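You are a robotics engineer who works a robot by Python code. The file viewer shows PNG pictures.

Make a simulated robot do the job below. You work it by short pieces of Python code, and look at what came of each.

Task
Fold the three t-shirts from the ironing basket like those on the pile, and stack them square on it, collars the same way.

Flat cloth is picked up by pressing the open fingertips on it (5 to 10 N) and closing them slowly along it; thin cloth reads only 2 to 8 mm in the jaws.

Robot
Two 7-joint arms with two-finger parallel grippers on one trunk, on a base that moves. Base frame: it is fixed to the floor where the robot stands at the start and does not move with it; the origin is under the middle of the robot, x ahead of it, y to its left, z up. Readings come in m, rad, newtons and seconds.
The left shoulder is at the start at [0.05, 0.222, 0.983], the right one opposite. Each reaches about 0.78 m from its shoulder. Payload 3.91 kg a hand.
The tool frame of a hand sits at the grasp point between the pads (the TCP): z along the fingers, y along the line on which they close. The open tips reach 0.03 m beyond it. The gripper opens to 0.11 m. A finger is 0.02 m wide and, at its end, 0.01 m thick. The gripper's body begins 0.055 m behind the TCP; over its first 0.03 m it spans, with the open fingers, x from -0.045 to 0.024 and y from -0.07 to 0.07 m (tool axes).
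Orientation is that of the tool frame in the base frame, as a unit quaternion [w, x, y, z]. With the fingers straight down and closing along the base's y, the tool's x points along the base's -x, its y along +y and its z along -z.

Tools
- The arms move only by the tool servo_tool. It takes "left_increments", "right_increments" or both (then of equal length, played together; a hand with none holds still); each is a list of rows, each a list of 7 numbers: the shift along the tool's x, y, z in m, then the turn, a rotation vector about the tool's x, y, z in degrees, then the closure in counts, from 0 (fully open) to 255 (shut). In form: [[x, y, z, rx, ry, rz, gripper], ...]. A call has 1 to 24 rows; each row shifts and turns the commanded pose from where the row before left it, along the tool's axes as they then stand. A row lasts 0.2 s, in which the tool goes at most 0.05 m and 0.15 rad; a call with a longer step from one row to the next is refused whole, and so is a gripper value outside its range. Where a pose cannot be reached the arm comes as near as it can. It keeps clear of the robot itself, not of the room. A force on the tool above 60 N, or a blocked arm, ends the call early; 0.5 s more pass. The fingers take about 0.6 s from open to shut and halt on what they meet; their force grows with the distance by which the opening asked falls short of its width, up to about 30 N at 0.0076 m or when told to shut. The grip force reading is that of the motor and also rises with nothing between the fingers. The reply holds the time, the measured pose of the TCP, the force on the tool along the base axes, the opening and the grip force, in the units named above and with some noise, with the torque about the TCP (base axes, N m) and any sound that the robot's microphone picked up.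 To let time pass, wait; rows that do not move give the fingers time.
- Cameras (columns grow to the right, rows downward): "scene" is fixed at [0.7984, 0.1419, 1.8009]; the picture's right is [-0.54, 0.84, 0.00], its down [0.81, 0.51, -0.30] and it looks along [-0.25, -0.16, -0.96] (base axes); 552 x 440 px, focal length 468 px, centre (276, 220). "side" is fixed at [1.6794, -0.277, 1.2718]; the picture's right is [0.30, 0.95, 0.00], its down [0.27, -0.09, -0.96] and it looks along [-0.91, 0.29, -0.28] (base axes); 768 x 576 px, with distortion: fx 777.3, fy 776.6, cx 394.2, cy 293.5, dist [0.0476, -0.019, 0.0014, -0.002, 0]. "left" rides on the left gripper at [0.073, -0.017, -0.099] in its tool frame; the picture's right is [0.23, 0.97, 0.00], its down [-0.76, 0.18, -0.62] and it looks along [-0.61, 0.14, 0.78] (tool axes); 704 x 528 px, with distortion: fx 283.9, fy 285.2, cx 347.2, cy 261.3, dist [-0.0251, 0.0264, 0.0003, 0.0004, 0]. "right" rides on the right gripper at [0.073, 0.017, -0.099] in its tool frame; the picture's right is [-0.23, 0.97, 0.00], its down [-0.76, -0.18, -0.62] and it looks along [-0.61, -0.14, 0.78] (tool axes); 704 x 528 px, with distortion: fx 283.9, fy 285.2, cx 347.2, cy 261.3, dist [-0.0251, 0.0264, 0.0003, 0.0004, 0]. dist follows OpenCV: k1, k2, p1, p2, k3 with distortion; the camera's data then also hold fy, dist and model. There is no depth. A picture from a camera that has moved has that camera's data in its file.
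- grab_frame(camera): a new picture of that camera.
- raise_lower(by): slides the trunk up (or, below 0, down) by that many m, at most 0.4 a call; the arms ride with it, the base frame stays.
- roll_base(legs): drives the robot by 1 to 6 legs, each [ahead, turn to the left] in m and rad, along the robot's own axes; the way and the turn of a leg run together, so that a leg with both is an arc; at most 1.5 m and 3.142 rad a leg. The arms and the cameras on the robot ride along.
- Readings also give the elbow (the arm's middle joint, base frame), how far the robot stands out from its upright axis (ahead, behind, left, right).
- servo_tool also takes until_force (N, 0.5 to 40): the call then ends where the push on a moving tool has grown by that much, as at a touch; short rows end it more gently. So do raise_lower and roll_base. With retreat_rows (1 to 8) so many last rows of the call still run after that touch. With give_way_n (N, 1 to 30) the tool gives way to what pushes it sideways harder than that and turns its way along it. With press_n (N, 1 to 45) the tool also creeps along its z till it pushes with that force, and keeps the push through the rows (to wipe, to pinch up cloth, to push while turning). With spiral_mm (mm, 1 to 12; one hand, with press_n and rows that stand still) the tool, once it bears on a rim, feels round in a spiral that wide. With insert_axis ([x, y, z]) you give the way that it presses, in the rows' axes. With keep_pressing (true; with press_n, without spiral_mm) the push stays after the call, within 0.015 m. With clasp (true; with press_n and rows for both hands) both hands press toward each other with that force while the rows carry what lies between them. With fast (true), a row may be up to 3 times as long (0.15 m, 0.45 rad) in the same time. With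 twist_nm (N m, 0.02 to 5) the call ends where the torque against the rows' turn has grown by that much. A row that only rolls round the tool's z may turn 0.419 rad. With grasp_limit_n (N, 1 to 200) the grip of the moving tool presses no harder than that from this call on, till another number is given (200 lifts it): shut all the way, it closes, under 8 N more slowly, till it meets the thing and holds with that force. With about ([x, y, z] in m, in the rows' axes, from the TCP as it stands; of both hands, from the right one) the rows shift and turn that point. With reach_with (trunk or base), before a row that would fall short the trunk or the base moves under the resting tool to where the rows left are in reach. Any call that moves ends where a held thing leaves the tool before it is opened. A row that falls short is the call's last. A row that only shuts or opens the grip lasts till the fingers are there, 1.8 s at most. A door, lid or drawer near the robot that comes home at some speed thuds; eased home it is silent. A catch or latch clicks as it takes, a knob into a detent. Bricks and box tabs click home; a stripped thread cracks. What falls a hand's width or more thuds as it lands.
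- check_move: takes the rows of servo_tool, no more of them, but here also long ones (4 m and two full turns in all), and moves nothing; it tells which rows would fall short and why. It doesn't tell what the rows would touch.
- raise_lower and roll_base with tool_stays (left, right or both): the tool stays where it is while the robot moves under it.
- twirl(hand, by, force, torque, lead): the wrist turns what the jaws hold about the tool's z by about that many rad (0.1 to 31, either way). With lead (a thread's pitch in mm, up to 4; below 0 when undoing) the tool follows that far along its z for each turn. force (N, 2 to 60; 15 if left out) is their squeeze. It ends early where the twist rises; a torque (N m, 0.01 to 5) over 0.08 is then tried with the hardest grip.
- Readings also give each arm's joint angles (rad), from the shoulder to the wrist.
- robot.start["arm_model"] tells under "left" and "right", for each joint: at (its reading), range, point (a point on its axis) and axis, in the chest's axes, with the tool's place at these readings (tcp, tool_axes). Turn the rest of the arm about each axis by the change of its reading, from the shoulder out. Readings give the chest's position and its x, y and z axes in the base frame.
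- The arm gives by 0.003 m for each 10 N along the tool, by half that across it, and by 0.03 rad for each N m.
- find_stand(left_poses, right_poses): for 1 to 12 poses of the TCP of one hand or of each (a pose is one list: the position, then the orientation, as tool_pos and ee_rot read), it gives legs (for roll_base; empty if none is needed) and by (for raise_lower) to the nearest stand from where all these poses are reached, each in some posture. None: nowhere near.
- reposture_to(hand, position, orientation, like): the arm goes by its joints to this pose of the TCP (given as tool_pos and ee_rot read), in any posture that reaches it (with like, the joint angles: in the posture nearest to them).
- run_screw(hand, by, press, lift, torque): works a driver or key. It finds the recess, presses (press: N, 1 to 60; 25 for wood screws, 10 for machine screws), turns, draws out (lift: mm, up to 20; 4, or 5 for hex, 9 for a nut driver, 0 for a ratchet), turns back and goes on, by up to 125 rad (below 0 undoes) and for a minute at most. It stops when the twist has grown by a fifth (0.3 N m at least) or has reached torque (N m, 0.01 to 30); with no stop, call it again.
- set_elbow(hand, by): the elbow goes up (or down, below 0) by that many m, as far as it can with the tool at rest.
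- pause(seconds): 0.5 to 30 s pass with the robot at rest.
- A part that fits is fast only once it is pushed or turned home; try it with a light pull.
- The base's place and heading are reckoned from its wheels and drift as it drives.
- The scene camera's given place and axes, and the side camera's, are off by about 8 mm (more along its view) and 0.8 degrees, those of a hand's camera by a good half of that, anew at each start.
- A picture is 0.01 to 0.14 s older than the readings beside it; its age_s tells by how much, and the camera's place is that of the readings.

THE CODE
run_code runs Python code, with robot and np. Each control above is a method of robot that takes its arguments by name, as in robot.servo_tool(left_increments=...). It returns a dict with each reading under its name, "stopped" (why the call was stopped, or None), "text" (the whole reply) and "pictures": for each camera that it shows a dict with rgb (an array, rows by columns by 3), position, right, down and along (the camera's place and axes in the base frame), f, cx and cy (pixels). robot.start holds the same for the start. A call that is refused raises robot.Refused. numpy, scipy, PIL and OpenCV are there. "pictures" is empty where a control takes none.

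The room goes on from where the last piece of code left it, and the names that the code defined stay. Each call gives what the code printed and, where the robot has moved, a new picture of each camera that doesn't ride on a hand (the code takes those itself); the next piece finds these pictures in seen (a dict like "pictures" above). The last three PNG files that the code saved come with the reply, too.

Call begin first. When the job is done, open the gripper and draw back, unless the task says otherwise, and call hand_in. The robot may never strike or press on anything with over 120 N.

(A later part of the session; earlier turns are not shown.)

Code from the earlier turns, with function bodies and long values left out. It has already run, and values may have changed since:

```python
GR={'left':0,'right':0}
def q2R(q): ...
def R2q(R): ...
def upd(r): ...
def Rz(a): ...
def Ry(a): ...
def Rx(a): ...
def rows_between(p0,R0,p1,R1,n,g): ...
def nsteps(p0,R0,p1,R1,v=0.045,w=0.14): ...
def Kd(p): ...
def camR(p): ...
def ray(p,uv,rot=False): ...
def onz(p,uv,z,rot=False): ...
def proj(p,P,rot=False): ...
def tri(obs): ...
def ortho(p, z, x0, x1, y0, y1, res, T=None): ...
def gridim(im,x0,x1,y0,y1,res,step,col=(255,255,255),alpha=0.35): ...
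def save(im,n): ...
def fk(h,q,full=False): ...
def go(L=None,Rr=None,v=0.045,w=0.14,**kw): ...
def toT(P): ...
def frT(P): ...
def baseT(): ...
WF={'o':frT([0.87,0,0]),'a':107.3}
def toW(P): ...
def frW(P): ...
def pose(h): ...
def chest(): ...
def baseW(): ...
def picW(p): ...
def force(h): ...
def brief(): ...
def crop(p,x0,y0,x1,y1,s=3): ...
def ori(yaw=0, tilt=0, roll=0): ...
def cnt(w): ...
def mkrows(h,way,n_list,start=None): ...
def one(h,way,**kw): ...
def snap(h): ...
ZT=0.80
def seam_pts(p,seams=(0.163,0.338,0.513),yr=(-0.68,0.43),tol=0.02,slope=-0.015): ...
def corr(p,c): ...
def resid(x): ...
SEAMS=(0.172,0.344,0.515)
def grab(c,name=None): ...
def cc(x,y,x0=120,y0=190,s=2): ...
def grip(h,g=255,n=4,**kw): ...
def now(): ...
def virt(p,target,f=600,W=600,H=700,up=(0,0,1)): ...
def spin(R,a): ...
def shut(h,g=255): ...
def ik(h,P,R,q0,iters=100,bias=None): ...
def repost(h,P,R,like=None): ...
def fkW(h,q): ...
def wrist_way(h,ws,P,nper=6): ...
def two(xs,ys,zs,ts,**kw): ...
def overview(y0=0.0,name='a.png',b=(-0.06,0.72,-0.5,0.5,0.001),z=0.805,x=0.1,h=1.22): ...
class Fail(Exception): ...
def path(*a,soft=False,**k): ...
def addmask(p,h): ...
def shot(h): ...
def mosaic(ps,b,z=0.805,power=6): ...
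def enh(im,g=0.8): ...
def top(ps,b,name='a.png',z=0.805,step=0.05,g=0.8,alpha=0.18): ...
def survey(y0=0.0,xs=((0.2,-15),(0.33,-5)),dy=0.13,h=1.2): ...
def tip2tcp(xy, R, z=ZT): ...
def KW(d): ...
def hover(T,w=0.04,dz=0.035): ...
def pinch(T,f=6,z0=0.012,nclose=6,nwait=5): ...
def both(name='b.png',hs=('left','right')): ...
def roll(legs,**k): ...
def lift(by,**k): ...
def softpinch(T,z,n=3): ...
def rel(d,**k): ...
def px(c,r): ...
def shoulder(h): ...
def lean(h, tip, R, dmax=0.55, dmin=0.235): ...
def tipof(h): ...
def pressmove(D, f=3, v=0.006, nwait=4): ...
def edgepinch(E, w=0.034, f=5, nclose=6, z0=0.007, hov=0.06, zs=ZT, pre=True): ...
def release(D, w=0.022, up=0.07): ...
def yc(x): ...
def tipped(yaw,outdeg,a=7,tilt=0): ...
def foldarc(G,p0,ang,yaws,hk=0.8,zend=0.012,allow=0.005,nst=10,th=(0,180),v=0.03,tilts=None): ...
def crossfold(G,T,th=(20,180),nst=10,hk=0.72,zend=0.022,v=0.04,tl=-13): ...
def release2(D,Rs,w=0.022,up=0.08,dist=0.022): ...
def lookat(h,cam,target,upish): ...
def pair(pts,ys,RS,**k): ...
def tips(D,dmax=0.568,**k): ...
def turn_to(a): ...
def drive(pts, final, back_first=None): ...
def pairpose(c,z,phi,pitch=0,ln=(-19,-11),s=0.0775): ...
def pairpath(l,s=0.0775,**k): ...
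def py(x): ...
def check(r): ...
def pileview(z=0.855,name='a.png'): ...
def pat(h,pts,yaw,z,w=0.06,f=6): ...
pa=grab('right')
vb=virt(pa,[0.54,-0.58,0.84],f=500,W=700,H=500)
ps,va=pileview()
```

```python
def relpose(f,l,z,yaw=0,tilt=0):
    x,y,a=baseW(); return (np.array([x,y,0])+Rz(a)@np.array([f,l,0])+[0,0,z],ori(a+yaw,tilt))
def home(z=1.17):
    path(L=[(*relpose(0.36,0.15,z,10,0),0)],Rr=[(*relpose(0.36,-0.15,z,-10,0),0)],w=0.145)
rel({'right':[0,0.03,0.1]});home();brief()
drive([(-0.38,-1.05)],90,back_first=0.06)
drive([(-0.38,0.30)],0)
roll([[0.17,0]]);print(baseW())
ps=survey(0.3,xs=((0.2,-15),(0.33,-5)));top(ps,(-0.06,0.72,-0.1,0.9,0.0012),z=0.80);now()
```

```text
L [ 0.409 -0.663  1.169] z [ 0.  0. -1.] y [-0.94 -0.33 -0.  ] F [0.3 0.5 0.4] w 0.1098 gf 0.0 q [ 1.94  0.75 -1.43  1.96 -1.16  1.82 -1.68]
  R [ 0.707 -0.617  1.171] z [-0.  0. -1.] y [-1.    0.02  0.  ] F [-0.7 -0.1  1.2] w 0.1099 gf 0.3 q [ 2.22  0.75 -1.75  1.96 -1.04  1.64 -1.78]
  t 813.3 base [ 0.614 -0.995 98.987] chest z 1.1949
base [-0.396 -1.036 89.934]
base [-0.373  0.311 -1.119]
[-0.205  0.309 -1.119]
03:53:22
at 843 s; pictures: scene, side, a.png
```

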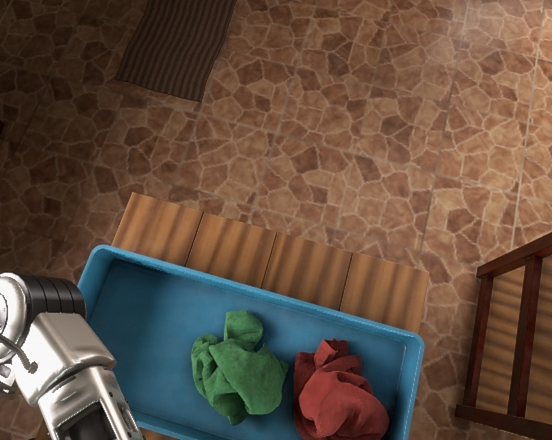

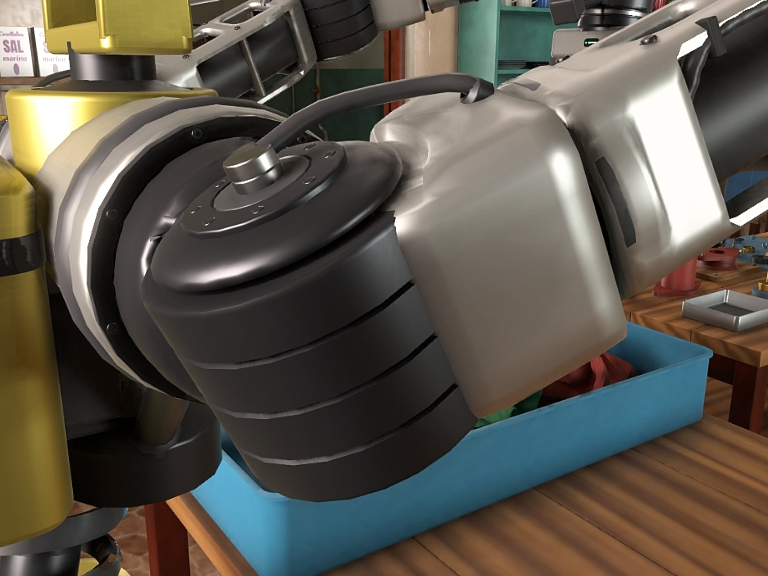

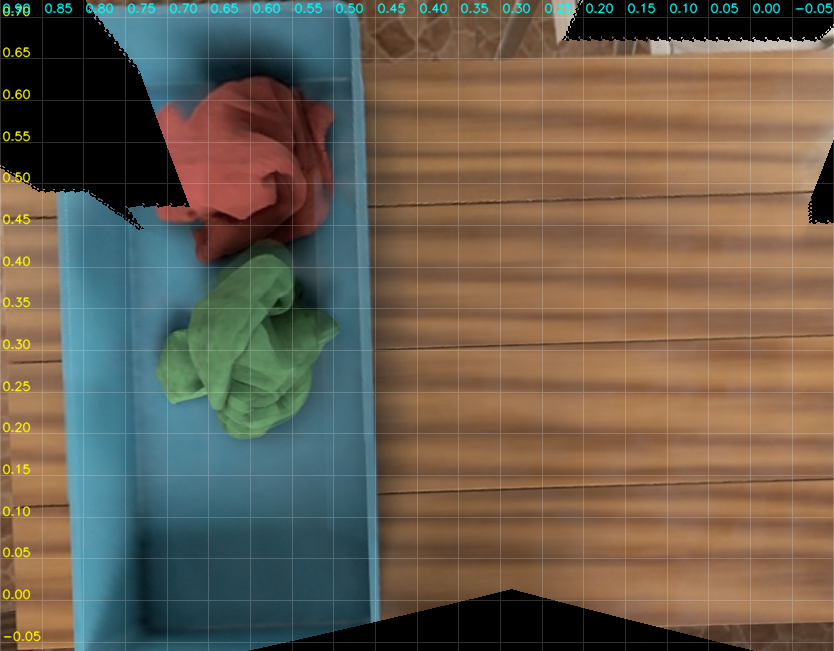

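```python
def reloc(ps,dy=0.0,tol=0.055,yr=(-0.68,0.43)):
    Pn=[]
    for p in ps:
        s=seam_pts(p,SEAMS,yr,tol,0.0)
        if len(s): P=onz(p,s[:,1:],ZT); Pn.append(np.c_[P[:,1],P[:,0]-np.array(SEAMS)[s[:,0].astype(int)]])
    Pn=np.vstack(Pn); best=(0,None); rng=np.random.default_rng(0)
    for i in range(400):
        a,b_=Pn[rng.choice(len(Pn),2,replace=False)]
        if abs(a[0]-b_[0])<0.1: continue
        k=(a[1]-b_[1])/(a[0]-b_[0]); inl=np.abs(Pn[:,1]-a[1]-k*(Pn[:,0]-a[0]))<0.002
        if abs(k)<0.1 and inl.sum()>best[0]: best=(inl.sum(),inl)
    k,c=np.polyfit(Pn[best[1],0],Pn[best[1],1],1); y0=baseW()[1]
    print('reloc n',best[0],len(Pn),'slope',round(k,4),'off at base',round(c+k*y0,4))
    da=-np.degrees(np.arctan(k)); pw=frW([c+k*y0,y0,0]); WF['a']+=da; WF['o']=pw-Rz(WF['a'])@np.array([0,y0+dy,0]); print('base',baseW())
reloc(ps,dy=0.0)
path(L=[([0.27,0.58,1.06],ori(5,-8),0)],Rr=[([0.2,0.1,1.15],ori(0),0)]);upd(robot.pause(seconds=0.5))
pa=shot('left');va=virt(pa,[0.35,0.6,0.84],f=650,W=560,H=560,up=(1,0,0))
path(L=[([0.33,0.47,1.04],ori(70,-5),0)]);upd(robot.pause(seconds=0.5))
pb=shot('left');vb=virt(pb,[0.35,0.6,0.84],f=650,W=560,H=560,up=(1,0,0))
save(enh(np.hstack([va['rgb'],vb['rgb']])),'a.png')
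```

```text
reloc n 390 391 slope -0.032 off at base -0.0388
base [-0.167  0.312 -3.355]
at 848 s; pictures: scene, side, a.png
```

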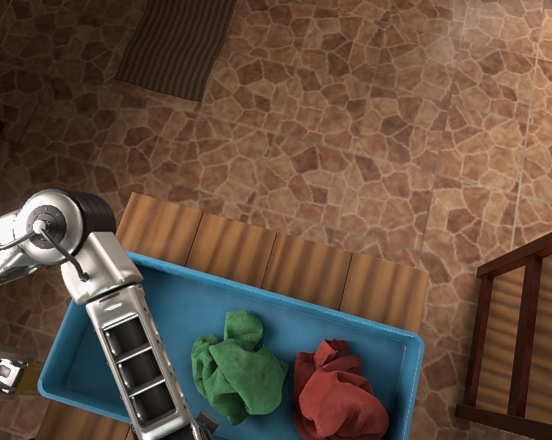

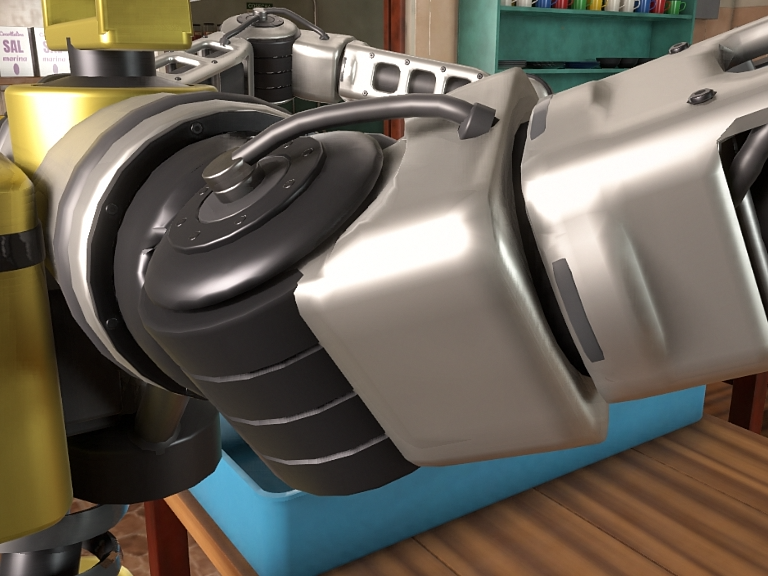

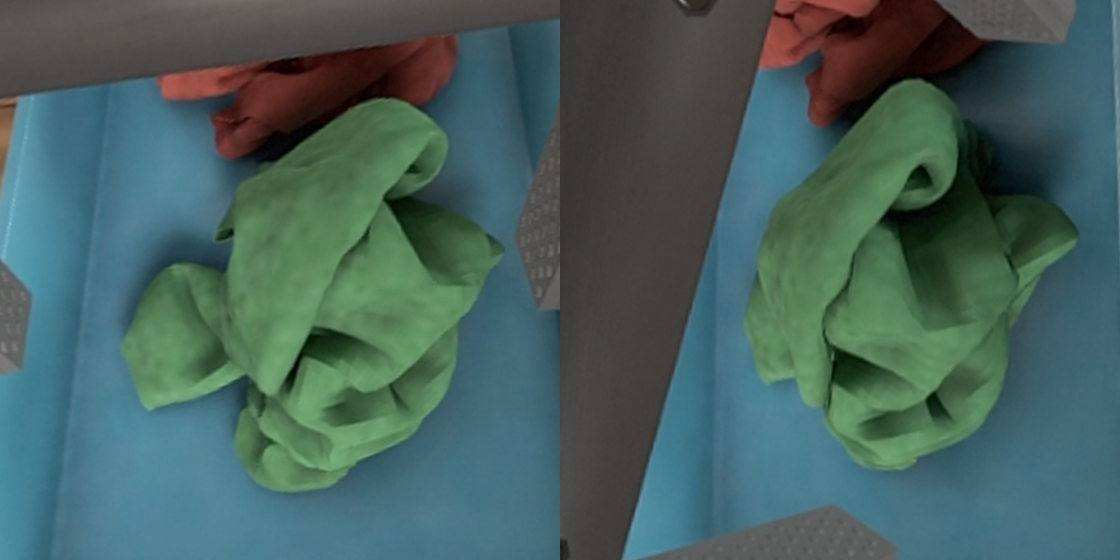

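```python
print('tip',tri([(va,(272,393),0),(vb,(257,406),0)]))
print('sleeve',tri([(va,(150,409),0),(vb,(204,383),0)]),tri([(va,(122,348),0),(vb,(184,320),0)]))
print('roll',tri([(va,(415,165),0),(vb,(362,178),0)]))
print('edge',tri([(va,(315,325),0),(vb,(264,318),0)]))
```

```text
tip (array([0.283, 0.601, 0.86 ]), [0.00017858949477522973, 0.00017858949477516303])
sleeve (array([0.288, 0.677, 0.811]), [0.0005215315043144073, 0.0005215315043142309]) (array([0.328, 0.701, 0.803]), [0.0018545198857743037, 0.0018545198857743278])
roll (array([0.389, 0.528, 0.885]), [4.4144825008420266e-05, 4.414482500843582e-05])
edge (array([0.321, 0.583, 0.871]), [0.00869937797405261, 0.008699377974052491])
at 848 s; pictures: none, as the robot has not moved
```

```python
tips({'left':[([0.318,0.683,0.95],95,cnt(0.05)),([0.318,0.683,0.815],95)]},v=[0.045,0.02]);both('a.png',['left'])
rows=[[0,0,0,0,0,0,GR['left']]]*5+[[0.0003*(-1)**i,0,0,0,0,0,GR['left']+(255-GR['left'])*(i+1)/5] for i in range(5)];rows[-1][6]=255;rows+=[[0,0,0,0,0,0,255]]*2;GR['left']=255
r=upd(robot.servo_tool(left_increments=rows,press_n=5));check(r);brief()
tips({'left':[([0.32,0.66,0.9],95),([0.33,0.61,1.05],95)]},v=0.03);both('b.png',['left']);brief()
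```

```text
L [0.319 0.682 0.84 ] z [ 0.01  0.   -1.  ] y [-1.   -0.08 -0.01] F [-1.5 -0.1  6.6] w 0.005 gf 30.0 q [ 1.58  1.   -2.16  1.39 -1.45  1.   -1.07]
  R [0.199 0.1   1.15 ] z [ 0.  0. -1.] y [-0.01  1.    0.  ] F [-0.  -0.4 -0.7] w 0.1099 gf 0.0 q [ 2.15  0.87 -1.75  1.96 -1.13  1.67 -2.11]
  t 854.3 base [-0.167  0.312 -3.355] chest z 1.1928
  L [0.33  0.612 1.077] z [-0.   -0.01 -1.  ] y [-1.   -0.08  0.01] F [-0.4 -0.1 -0.1] w 0.005 gf 29.6 q [ 2.02  0.96 -1.97  1.55 -1.31  1.56 -0.9 ]
  R [0.2   0.101 1.151] z [ 0.  0. -1.] y [-0.01  1.    0.  ] F [ 0.  -1.1  0.1] w 0.1099 gf 0.1 q [ 2.15  0.87 -1.76  1.97 -1.13  1.66 -2.11]
  t 856.9 base [-0.167  0.312 -3.355] chest z 1.1929
at 858 s; pictures: scene, side, a.png, b.png
```

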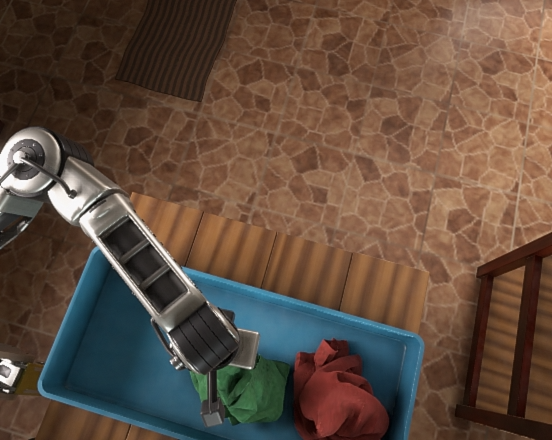

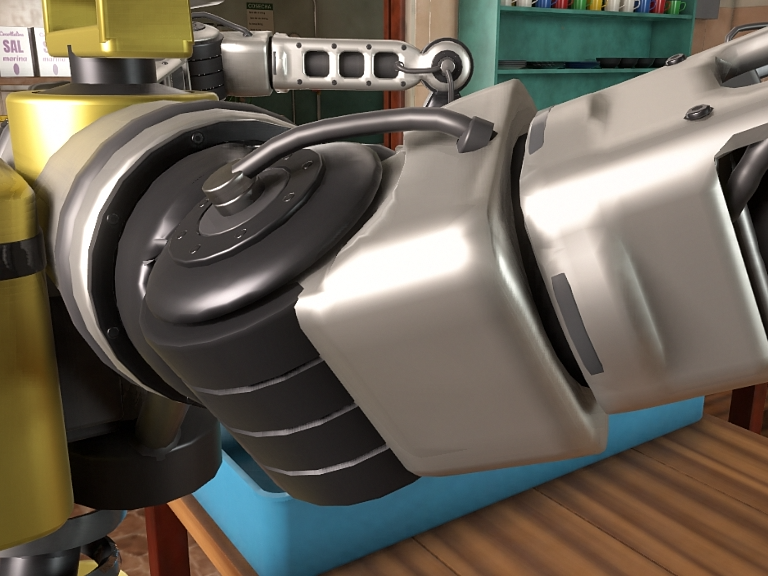

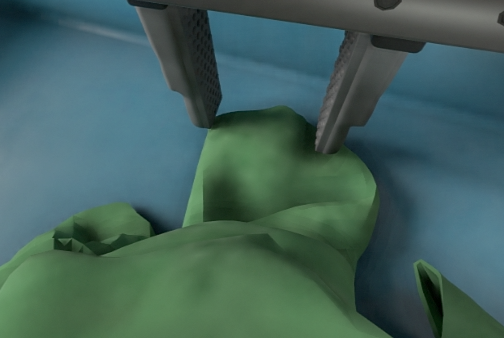

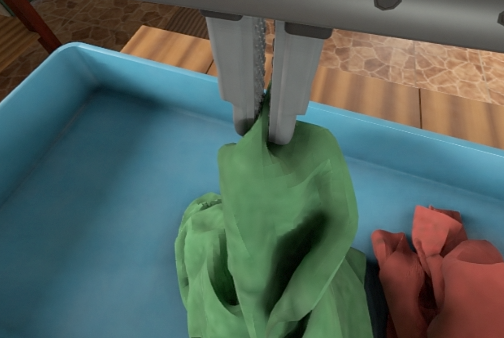

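```python
lift(0.03)
path(L=[([0.30,0.58,1.3],ori(60,30)),([0.30,0.52,1.57],ori(15,68))],v=0.04)
drive([(-0.37,0.0)],0,back_first=0.2);roll([[0.14,0]]);print(baseW())
x,y,a=baseW()
path(L=[([0.42,0.06,1.55],ori(-15,72))],Rr=[([0.2,-0.22,1.35],spin(ori(30,50),80)),][:1],w=0.145)
path(Rr=[([0.15,-0.2,1.45],spin(ori(40,85),179))],w=0.145);upd(robot.pause(seconds=0.6));brief()
pa=grab('right');va=virt(pa,[0.44,0.05,1.28],f=560,W=500);save(enh(va['rgb']),'a.png');now()
```

```text
base [-0.369 -0.002  0.827]
[-0.23   0.002  0.77 ]
  L [0.418 0.06  1.549] z [ 0.92 -0.25 -0.3 ] y [ 0.26  0.97 -0.  ] F [-0.9  0.  -0.6] w 0.0043 gf 30.2 q [ 2.31 -0.1  -1.55  0.22 -1.48  1.01 -3.  ]
  R [ 0.15  -0.2    1.452] z [ 0.76  0.64 -0.09] y [ 0.65 -0.76  0.02] F [ 0.5 -0.6  0.1] w 0.1099 gf 0.1 q [ 2.48  1.35 -1.54  2.12 -1.3   0.78  0.37]
  t 886.0 base [-0.229  0.002  0.77 ] chest z 1.2205
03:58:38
at 886 s; pictures: scene, side, a.png
```

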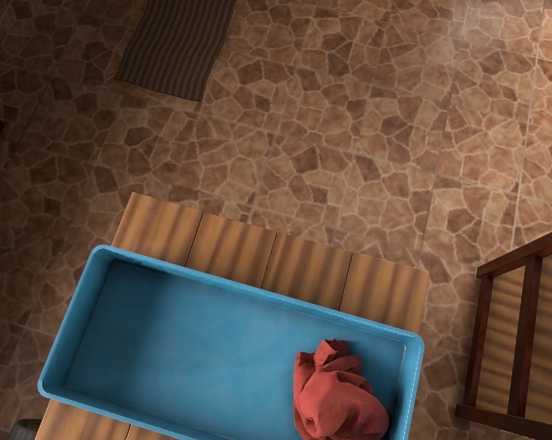

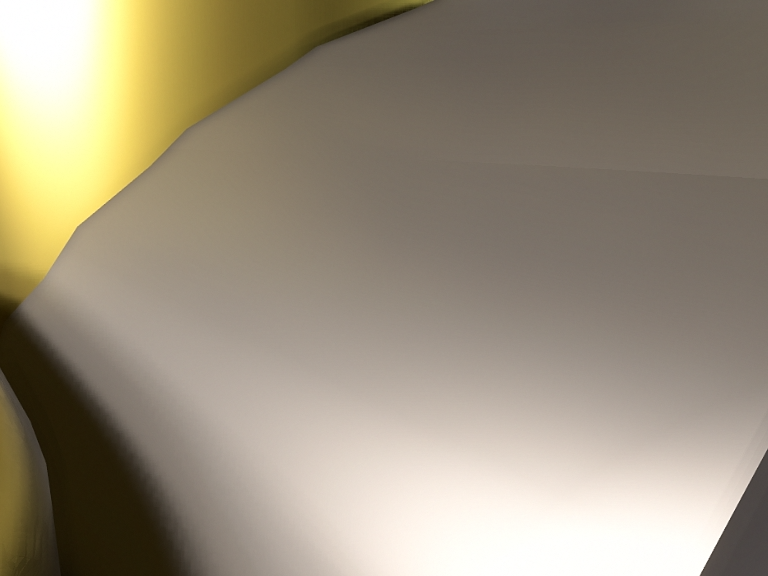

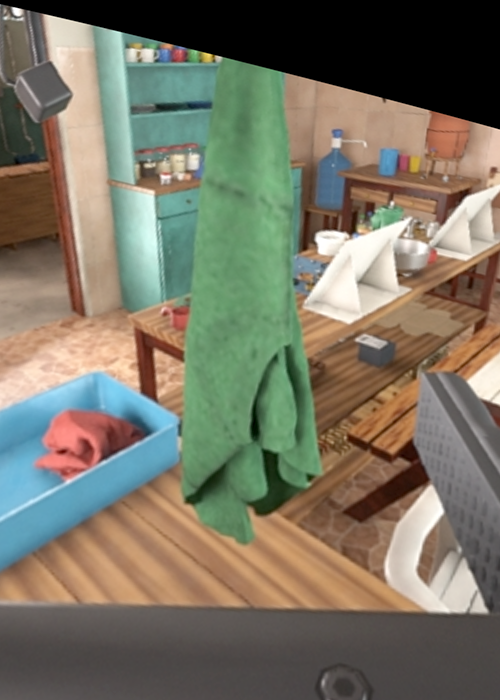

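```python
path(L=[([0.33,0.06,1.58],ori(-12,75))],Rr=[([0.2,-0.2,1.30],spin(ori(55,80),179))],v=0.035);upd(robot.pause(seconds=0.8))
pa=grab('right');va=virt(pa,[0.35,0.05,1.2],f=600,W=520,H=640)
path(Rr=[([0.33,-0.22,1.28],spin(ori(82,82),179))]);upd(robot.pause(seconds=0.5))
pb=grab('right');vb=virt(pb,[0.35,0.05,1.2],f=600,W=520,H=640)
save(enh(np.hstack([va['rgb'],vb['rgb']])),'a.png');brief()
```

```text
L [0.331 0.061 1.583] z [ 0.94 -0.21 -0.26] y [ 0.21  0.98 -0.  ] F [-0.9  0.1 -1.5] w 0.0044 gf 29.6 q [ 2.47  0.21 -1.59  0.91 -1.64  1.11 -2.53]
  R [ 0.33  -0.222  1.279] z [ 0.13  0.98 -0.14] y [ 0.99 -0.13  0.02] F [-0.2  0.7  0.5] w 0.1099 gf 0.1 q [ 1.75  0.92 -1.58  1.1  -0.16  1.27 -1.37]
  t 892.5 base [-0.229  0.002  0.77 ] chest z 1.2208
at 893 s; pictures: scene, side, a.png
```

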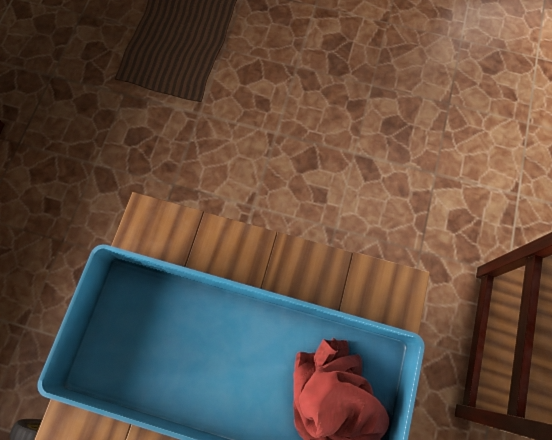

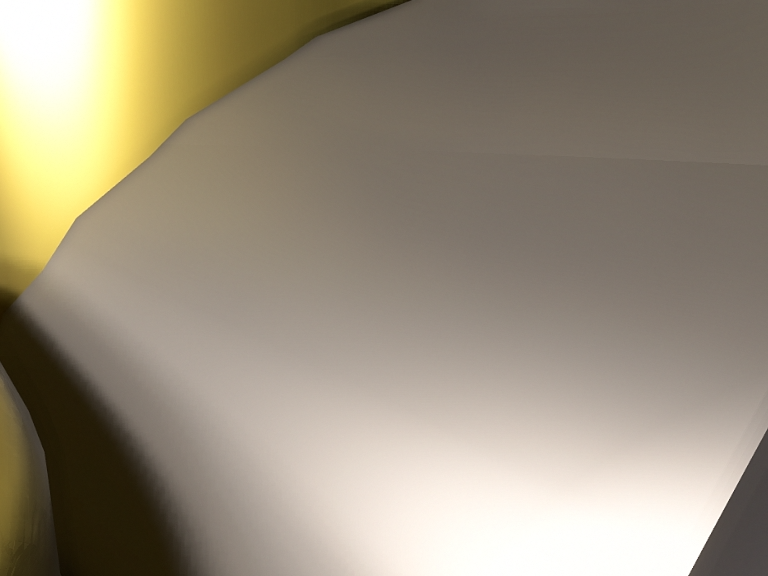

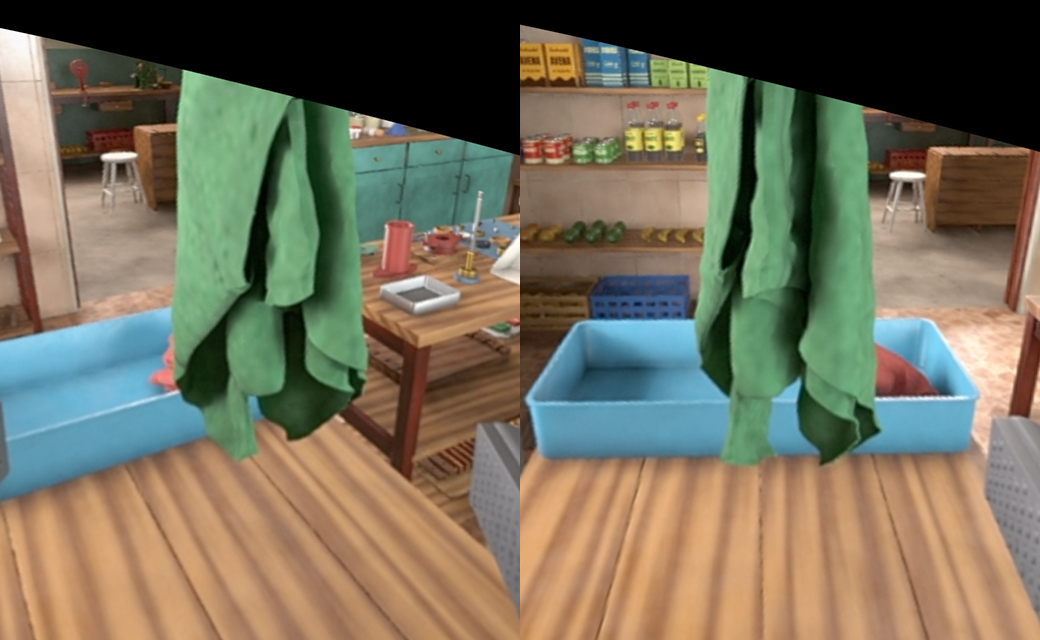

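```python
def shake(hs,amp=0.07,n=3,d=(0,0,1)):
    rows={}
    for h in hs:
        s=pose(h)[1].T@np.array(d,float)*amp; g=GR[h]
        rows[h+'_increments']=[[*map(float,-s),0,0,0,g],[*map(float,s),0,0,0,g]]*n+[[0,0,0,0,0,0,g]]*2
    r=upd(robot.servo_tool(**rows,fast=True));check(r)
shake(['left'],0.09,3);upd(robot.pause(seconds=1.0))
pb=grab('right');vb=virt(pb,[0.35,0.05,1.18],f=560,W=520,H=640)
path(Rr=[([0.2,-0.2,1.30],spin(ori(55,80),179))]);upd(robot.pause(seconds=0.5))
pa=grab('right');va=virt(pa,[0.35,0.05,1.18],f=560,W=520,H=640)
save(enh(np.hstack([va['rgb'],vb['rgb']])),'a.png');brief();now()
```

```text
L [0.332 0.06  1.584] z [ 0.94 -0.21 -0.26] y [ 0.21  0.98 -0.  ] F [ 0.6  0.8 -1.3] w 0.0047 gf 29.9 q [ 2.46  0.2  -1.56  0.89 -1.66  1.12 -2.54]
  R [ 0.202 -0.2    1.3  ] z [ 0.56  0.81 -0.17] y [ 0.82 -0.57  0.02] F [ 0.   0.1 -0.3] w 0.1099 gf 0.0 q [ 2.08  1.47 -1.68  2.13 -0.81  0.54 -0.5 ]
  t 899.0 base [-0.229  0.002  0.77 ] chest z 1.2208
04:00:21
at 899 s; pictures: scene, side, a.png
```

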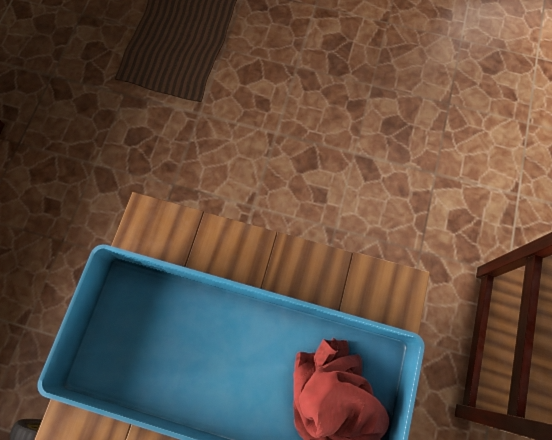

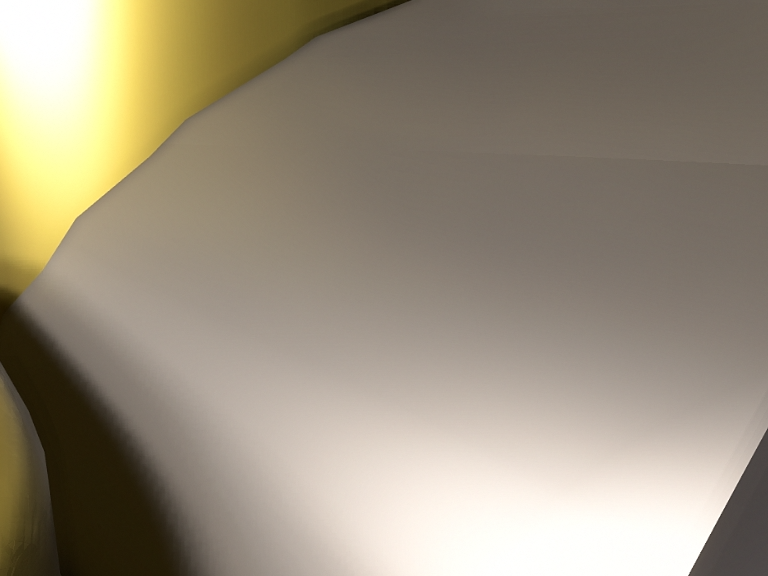

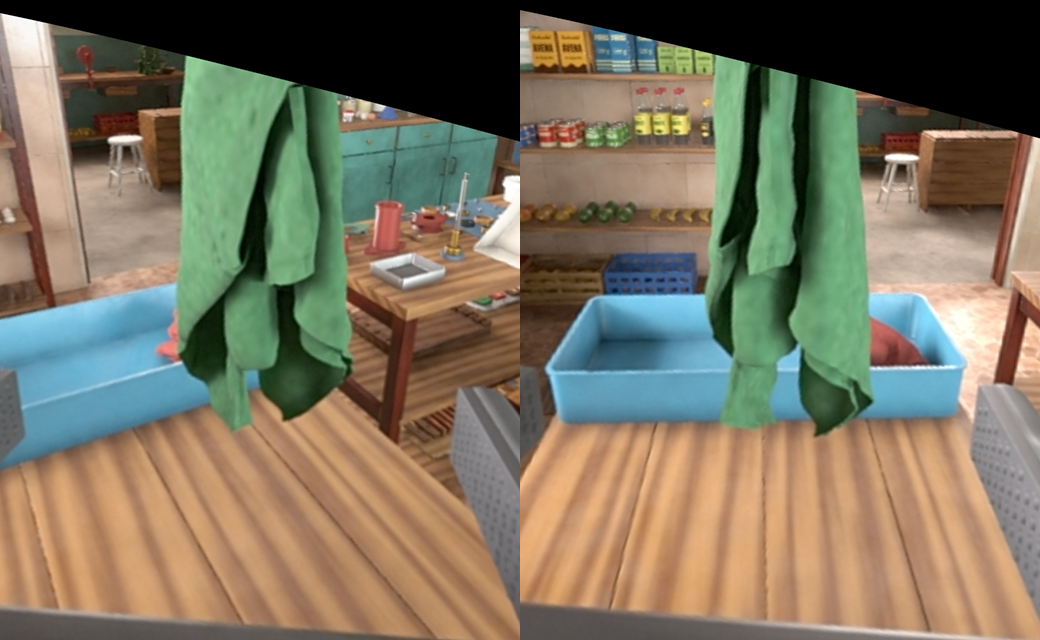

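```python
print('neck',tri([(va,(243,263),0),(vb,(200,247),0)]))
print('shoulder',tri([(va,(182,350),0),(vb,(190,322),0)]))
print('cuff',tri([(va,(232,430),0),(vb,(200,423),0)]),tri([(va,(252,423),0),(vb,(257,422),0)]))
print('hem far',tri([(va,(286,421),0),(vb,(297,437),0)]),'hem near',tri([(va,(268,283),0),(vb,(228,275),0)]))
```

```text
neck (array([0.313, 0.005, 1.251]), [9.764247246384867e-05, 9.764247246403797e-05])
shoulder (array([0.296, 0.077, 1.161]), [0.004852126355919222, 0.004852126355919065])
cuff (array([0.306, 0.014, 1.117]), [0.00029666602875891664, 0.0002966660287589929]) (array([0.347, 0.06 , 1.079]), [0.003197769276540261, 0.0031977692765404113])
hem far (array([0.381, 0.057, 1.067]), [0.001110431092087269, 0.0011104310920876227]) hem near (array([0.329, 0.002, 1.235]), [0.00028037311650659066, 0.00028037311650615465])
at 899 s; pictures: none, as the robot has not moved
```

```python
Rg=spin(ori(68,80),179)
path(Rr=[([0.27,-0.10,1.16],Rg,cnt(0.06)),([0.295,-0.035,1.122],Rg)],v=0.035);both('a.png',['right'])
path(Rr=[([0.32,0.028,1.112],Rg)],v=0.02);shut('right');both('b.png',['right']);brief()
```

```text
L [0.332 0.059 1.583] z [ 0.94 -0.21 -0.26] y [ 0.21  0.98 -0.  ] F [-1.   0.5 -0.7] w 0.0047 gf 29.9 q [ 2.48  0.19 -1.59  0.87 -1.63  1.11 -2.55]
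  R [0.32  0.03  1.112] z [ 0.36  0.91 -0.18] y [ 0.93 -0.37  0.02] F [ 0.4 -0.1 -0.1] w 0.003 gf 30.0 q [ 1.44  0.62 -1.63  1.59 -0.42  0.2  -1.31]
  t 903.7 base [-0.229  0.002  0.77 ] chest z 1.2184
at 904 s; pictures: scene, side, a.png, b.png
```

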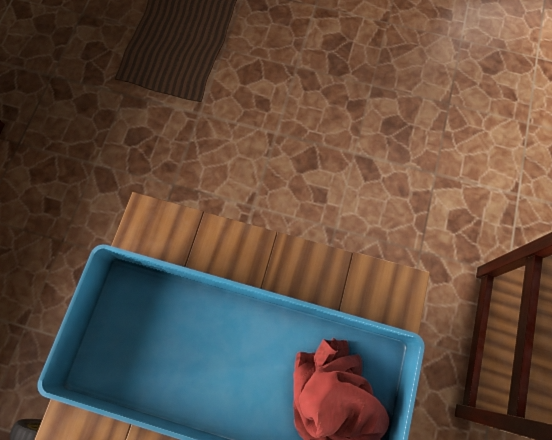

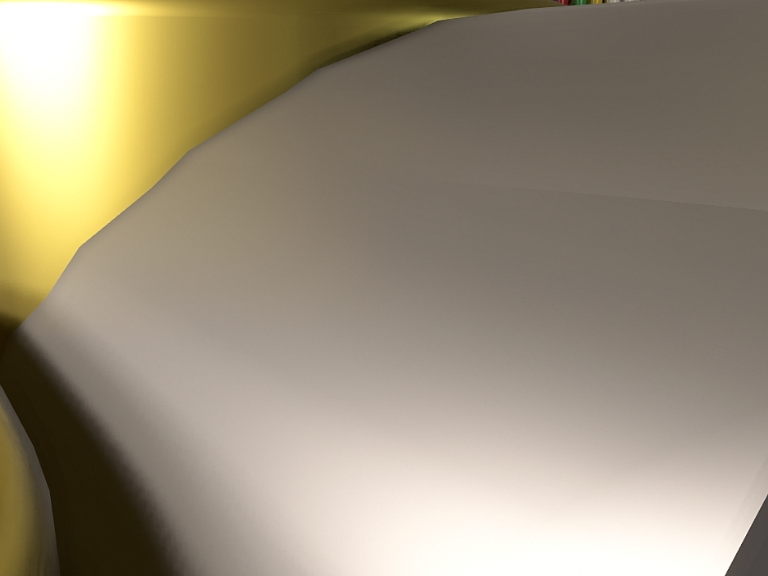

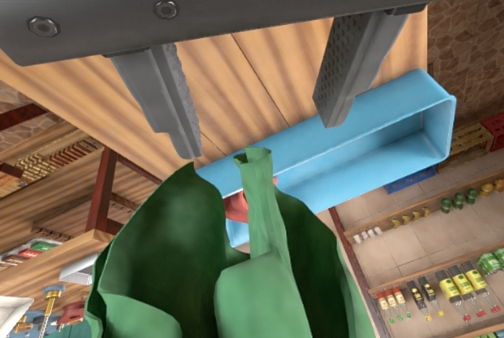

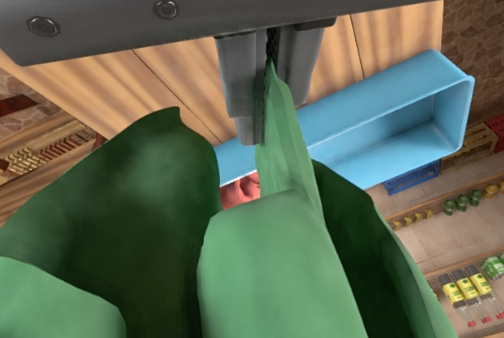

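```python
path(L=[([0.33,0.12,1.50],spin(ori(-5,62),-30)),([0.33,0.18,1.42],spin(ori(0,50),-70)),([0.33,0.21,1.38],ori(90,0,-42))],Rr=[([0.31,-0.05,1.16],ori(-112,-45)),([0.32,-0.15,1.28],ori(-100,-10,20)),([0.33,-0.21,1.38],ori(-90,0,42))],v=0.035);brief()
path(L=[([0.33,0.235,1.38],)],Rr=[([0.33,-0.235,1.38],)],v=0.01,until_force=2);brief();both('a.png');now()
```

```text
L [0.33  0.212 1.38 ] z [ 0.67  0.   -0.74] y [-0.74 -0.   -0.67] F [-1.  -0.7 -0.2] w 0.0044 gf 30.2 q [ 2.32  0.61 -1.71  1.32 -1.52  1.44 -0.87]
  R [ 0.329 -0.211  1.381] z [ 0.67  0.   -0.74] y [ 0.74 -0.    0.67] F [ 0.8 -0.4 -1.3] w 0.003 gf 30.0 q [ 2.57  0.58 -2.12  1.35 -1.26  1.24 -0.89]
  t 907.8 base [-0.229  0.002  0.77 ] chest z 1.2203
  L [0.328 0.234 1.381] z [ 0.67  0.   -0.74] y [-0.74  0.   -0.67] F [ 0.9 -1.5 -0.8] w 0.0044 gf 30.4 q [ 2.32  0.66 -1.71  1.32 -1.52  1.44 -0.92]
  R [ 0.331 -0.234  1.379] z [ 0.67  0.   -0.74] y [ 0.74 -0.01  0.67] F [ 0.4  1.2 -0.4] w 0.003 gf 30.1 q [ 2.57  0.63 -2.12  1.35 -1.27  1.25 -0.94]
  t 909.5 base [-0.229  0.002  0.77 ] chest z 1.2203
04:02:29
at 910 s; pictures: scene, side, a.png
```

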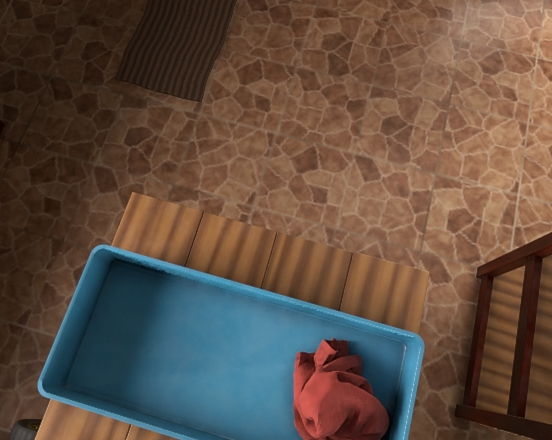

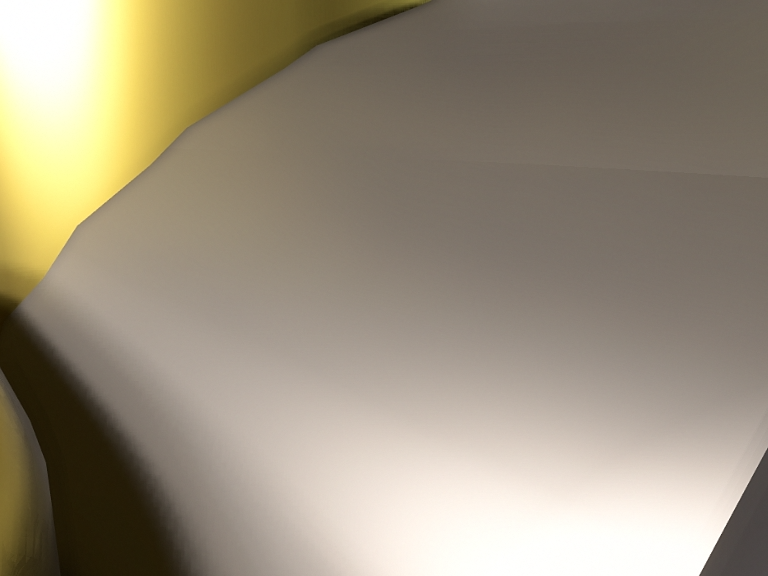

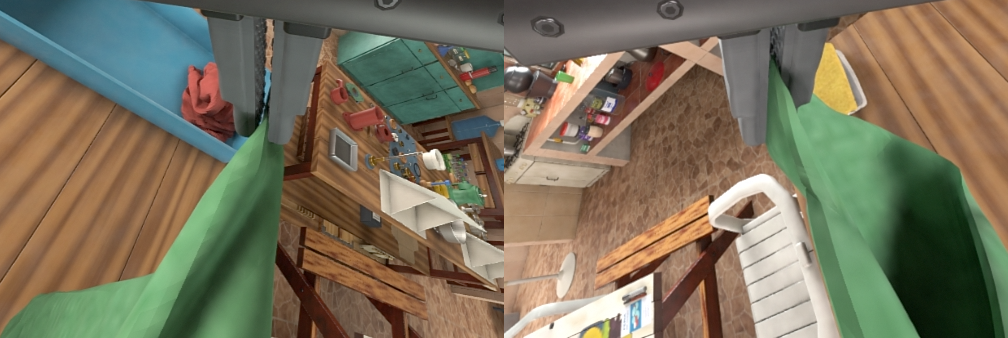

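```python
two([0.47,0.47,0.25,0.13],(0.228,-0.228),[1.30,1.20,0.93,0.845],[55,50,28,8],v=0.035);brief()
shut(['left','right'],cnt(0.04))
path(L=[([0.12,0.26,0.87],ori(90,0,-5)),([0.14,0.25,0.98],ori(70,0,0)),([0.2,0.16,1.12],ori(30,0,0),0)],Rr=[([0.12,-0.26,0.87],ori(-90,0,5)),([0.14,-0.25,0.98],ori(-70,0,0)),([0.2,-0.16,1.12],ori(-30,0,0),0)],v=[0.02,0.04,0.045])
ps=survey(0);top(ps,(-0.04,0.70,-0.42,0.42,0.001));now()
```

```text
L [0.13  0.227 0.844] z [ 0.14 -0.   -0.99] y [-0.99 -0.   -0.14] F [ 1.3 -0.3 -0.1] w 0.0044 gf 30.5 q [ 1.5   0.91 -2.18  2.05 -2.11  0.98 -0.24]
  R [ 0.129 -0.232  0.847] z [ 0.14 -0.   -0.99] y [0.99 0.01 0.14] F [-0.2  0.1 -0.3] w 0.003 gf 30.1 q [ 1.51  0.96 -2.19  2.08 -2.12  0.99 -0.24]
  t 916.0 base [-0.229  0.002  0.77 ] chest z 1.2133
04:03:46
at 924 s; pictures: scene, side, a.png
```

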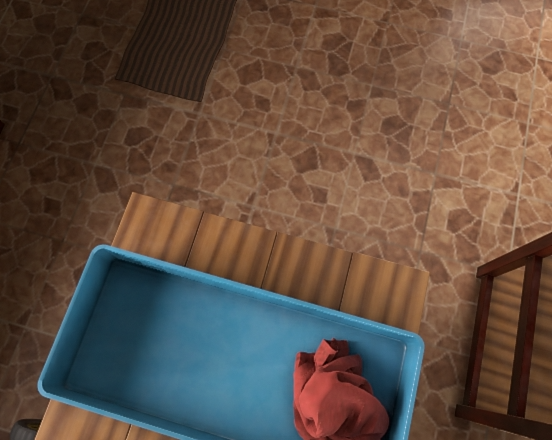

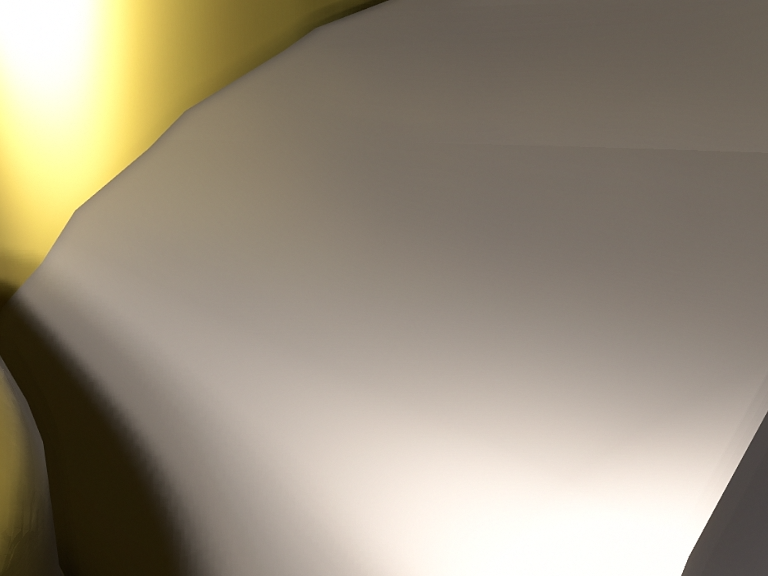

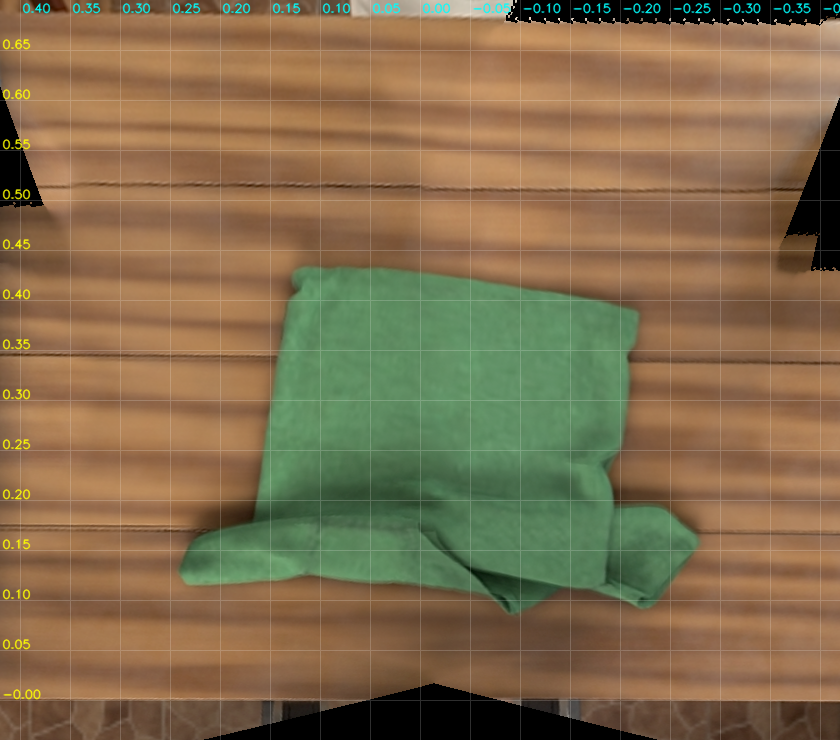

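```python
reloc(ps)
def closeup(pts,b,z=0.81,h=0.98,tilt=-12,name='a.png',yaw=0):
    path(L=[([pts[0][0],pts[0][1],h],ori(yaw,tilt),0)],Rr=[([pts[1][0],pts[1][1],h],ori(-yaw,tilt),0)]);upd(robot.pause(seconds=0.5))
    return [shot('left'),shot('right')]
ps2=closeup([(0.13,0.12),(0.13,-0.13)],None)
ps2+=closeup([(0.13,0.03),(0.13,-0.22)],None)
top(ps2,(0.04,0.27,-0.31,0.28,0.0005),z=0.81,step=0.02,g=0.7,alpha=0.1);now()
```

```text
reloc n 237 320 slope 0.0082 off at base -0.0008
base [-0.228  0.     1.24 ]
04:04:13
at 928 s; pictures: scene, side, a.png
```

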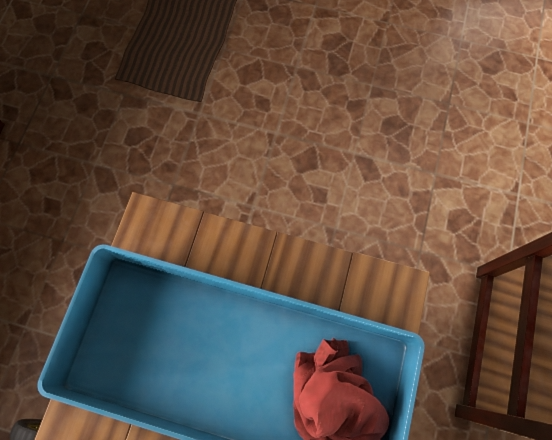

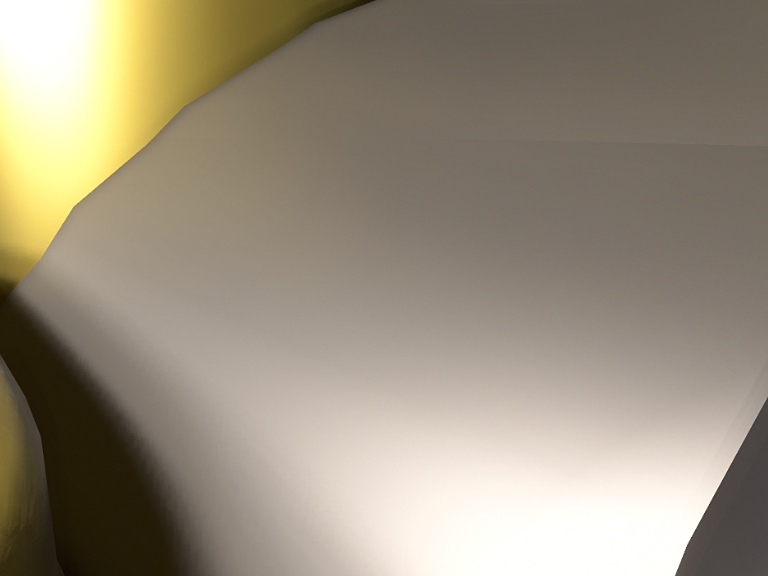

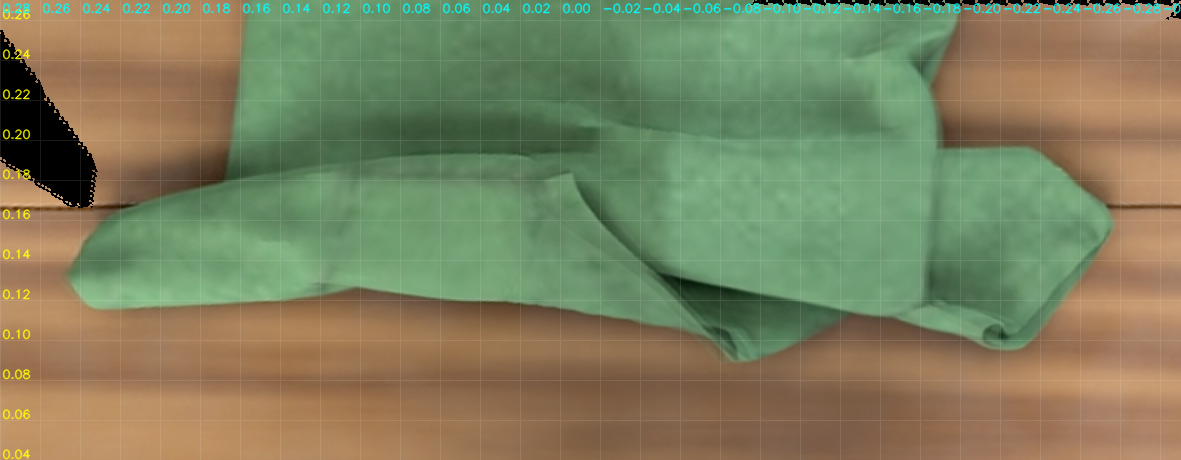

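```python
path(L=[([0.178,0.10,0.93],ori(88,0),cnt(0.045))],Rr=[([0.10,-0.13,0.93],ori(-70,-5),cnt(0.03))],w=0.145)
edgepinch({'right':((0.110,-0.101),-155,tipped(-65,-155,6,-5))},w=0.032)
tips({'left':[([0.178,0.09,0.812],90)]},v=0.02);both('a.png');shut('left')
rel({'left':[-0.01,0,0.05],'right':[0,0,0.05]},v=0.02);both('b.png');brief();now()
```

```text
right tip [ 0.107 -0.101  0.804] w 0.002 gf 29.9 F [-0.7 -1.8  5. ]
  L [0.167 0.089 0.891] z [-0.  0. -1.] y [-1.  0.  0.] F [ 0.6  0.1 -0.6] w 0.0046 gf 30.2 q [ 1.67  0.39 -2.16  1.79 -1.6   1.02 -0.21]
  R [ 0.108 -0.106  0.881] z [ 0.06  0.12 -0.99] y [0.9  0.42 0.1 ] F [ 0.4 -0.4  0.1] w 0.002 gf 29.8 q [ 1.48  0.68 -2.03  2.12 -1.98  1.06 -0.43]
  t 939.0 base [-0.228  0.     1.24 ] chest z 1.2175
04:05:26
at 939 s; pictures: scene, side, a.png, b.png
```

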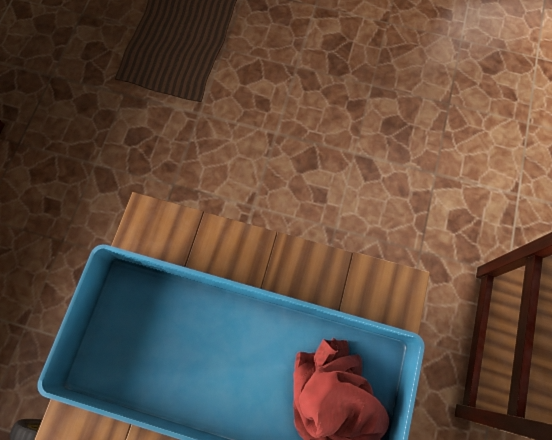

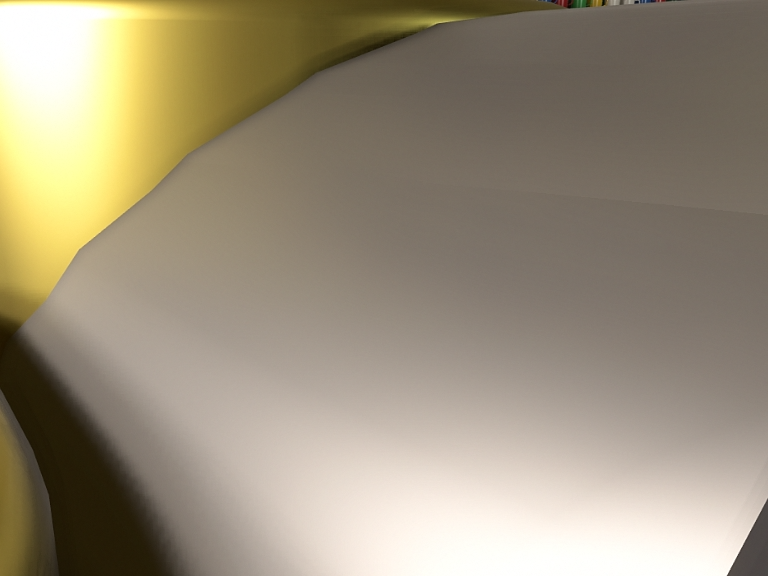

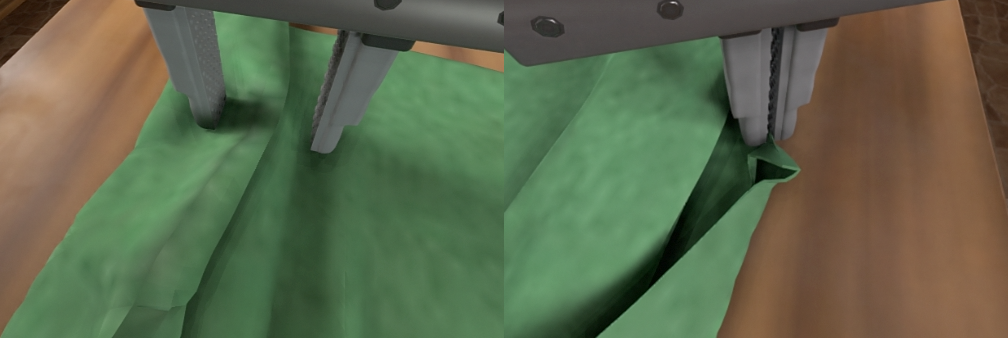

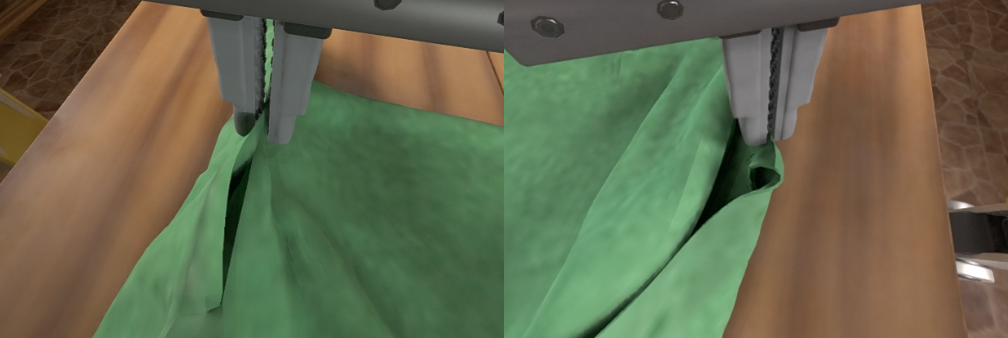

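```python
tips({'left':[([0.172,0.09,0.826],90)],'right':[([0.10,-0.10,0.82],-70)]},v=0.02);shut('left',cnt(0.04));both('a.png',['left'])
```

```text
at 941 s; pictures: scene, side, a.png
```

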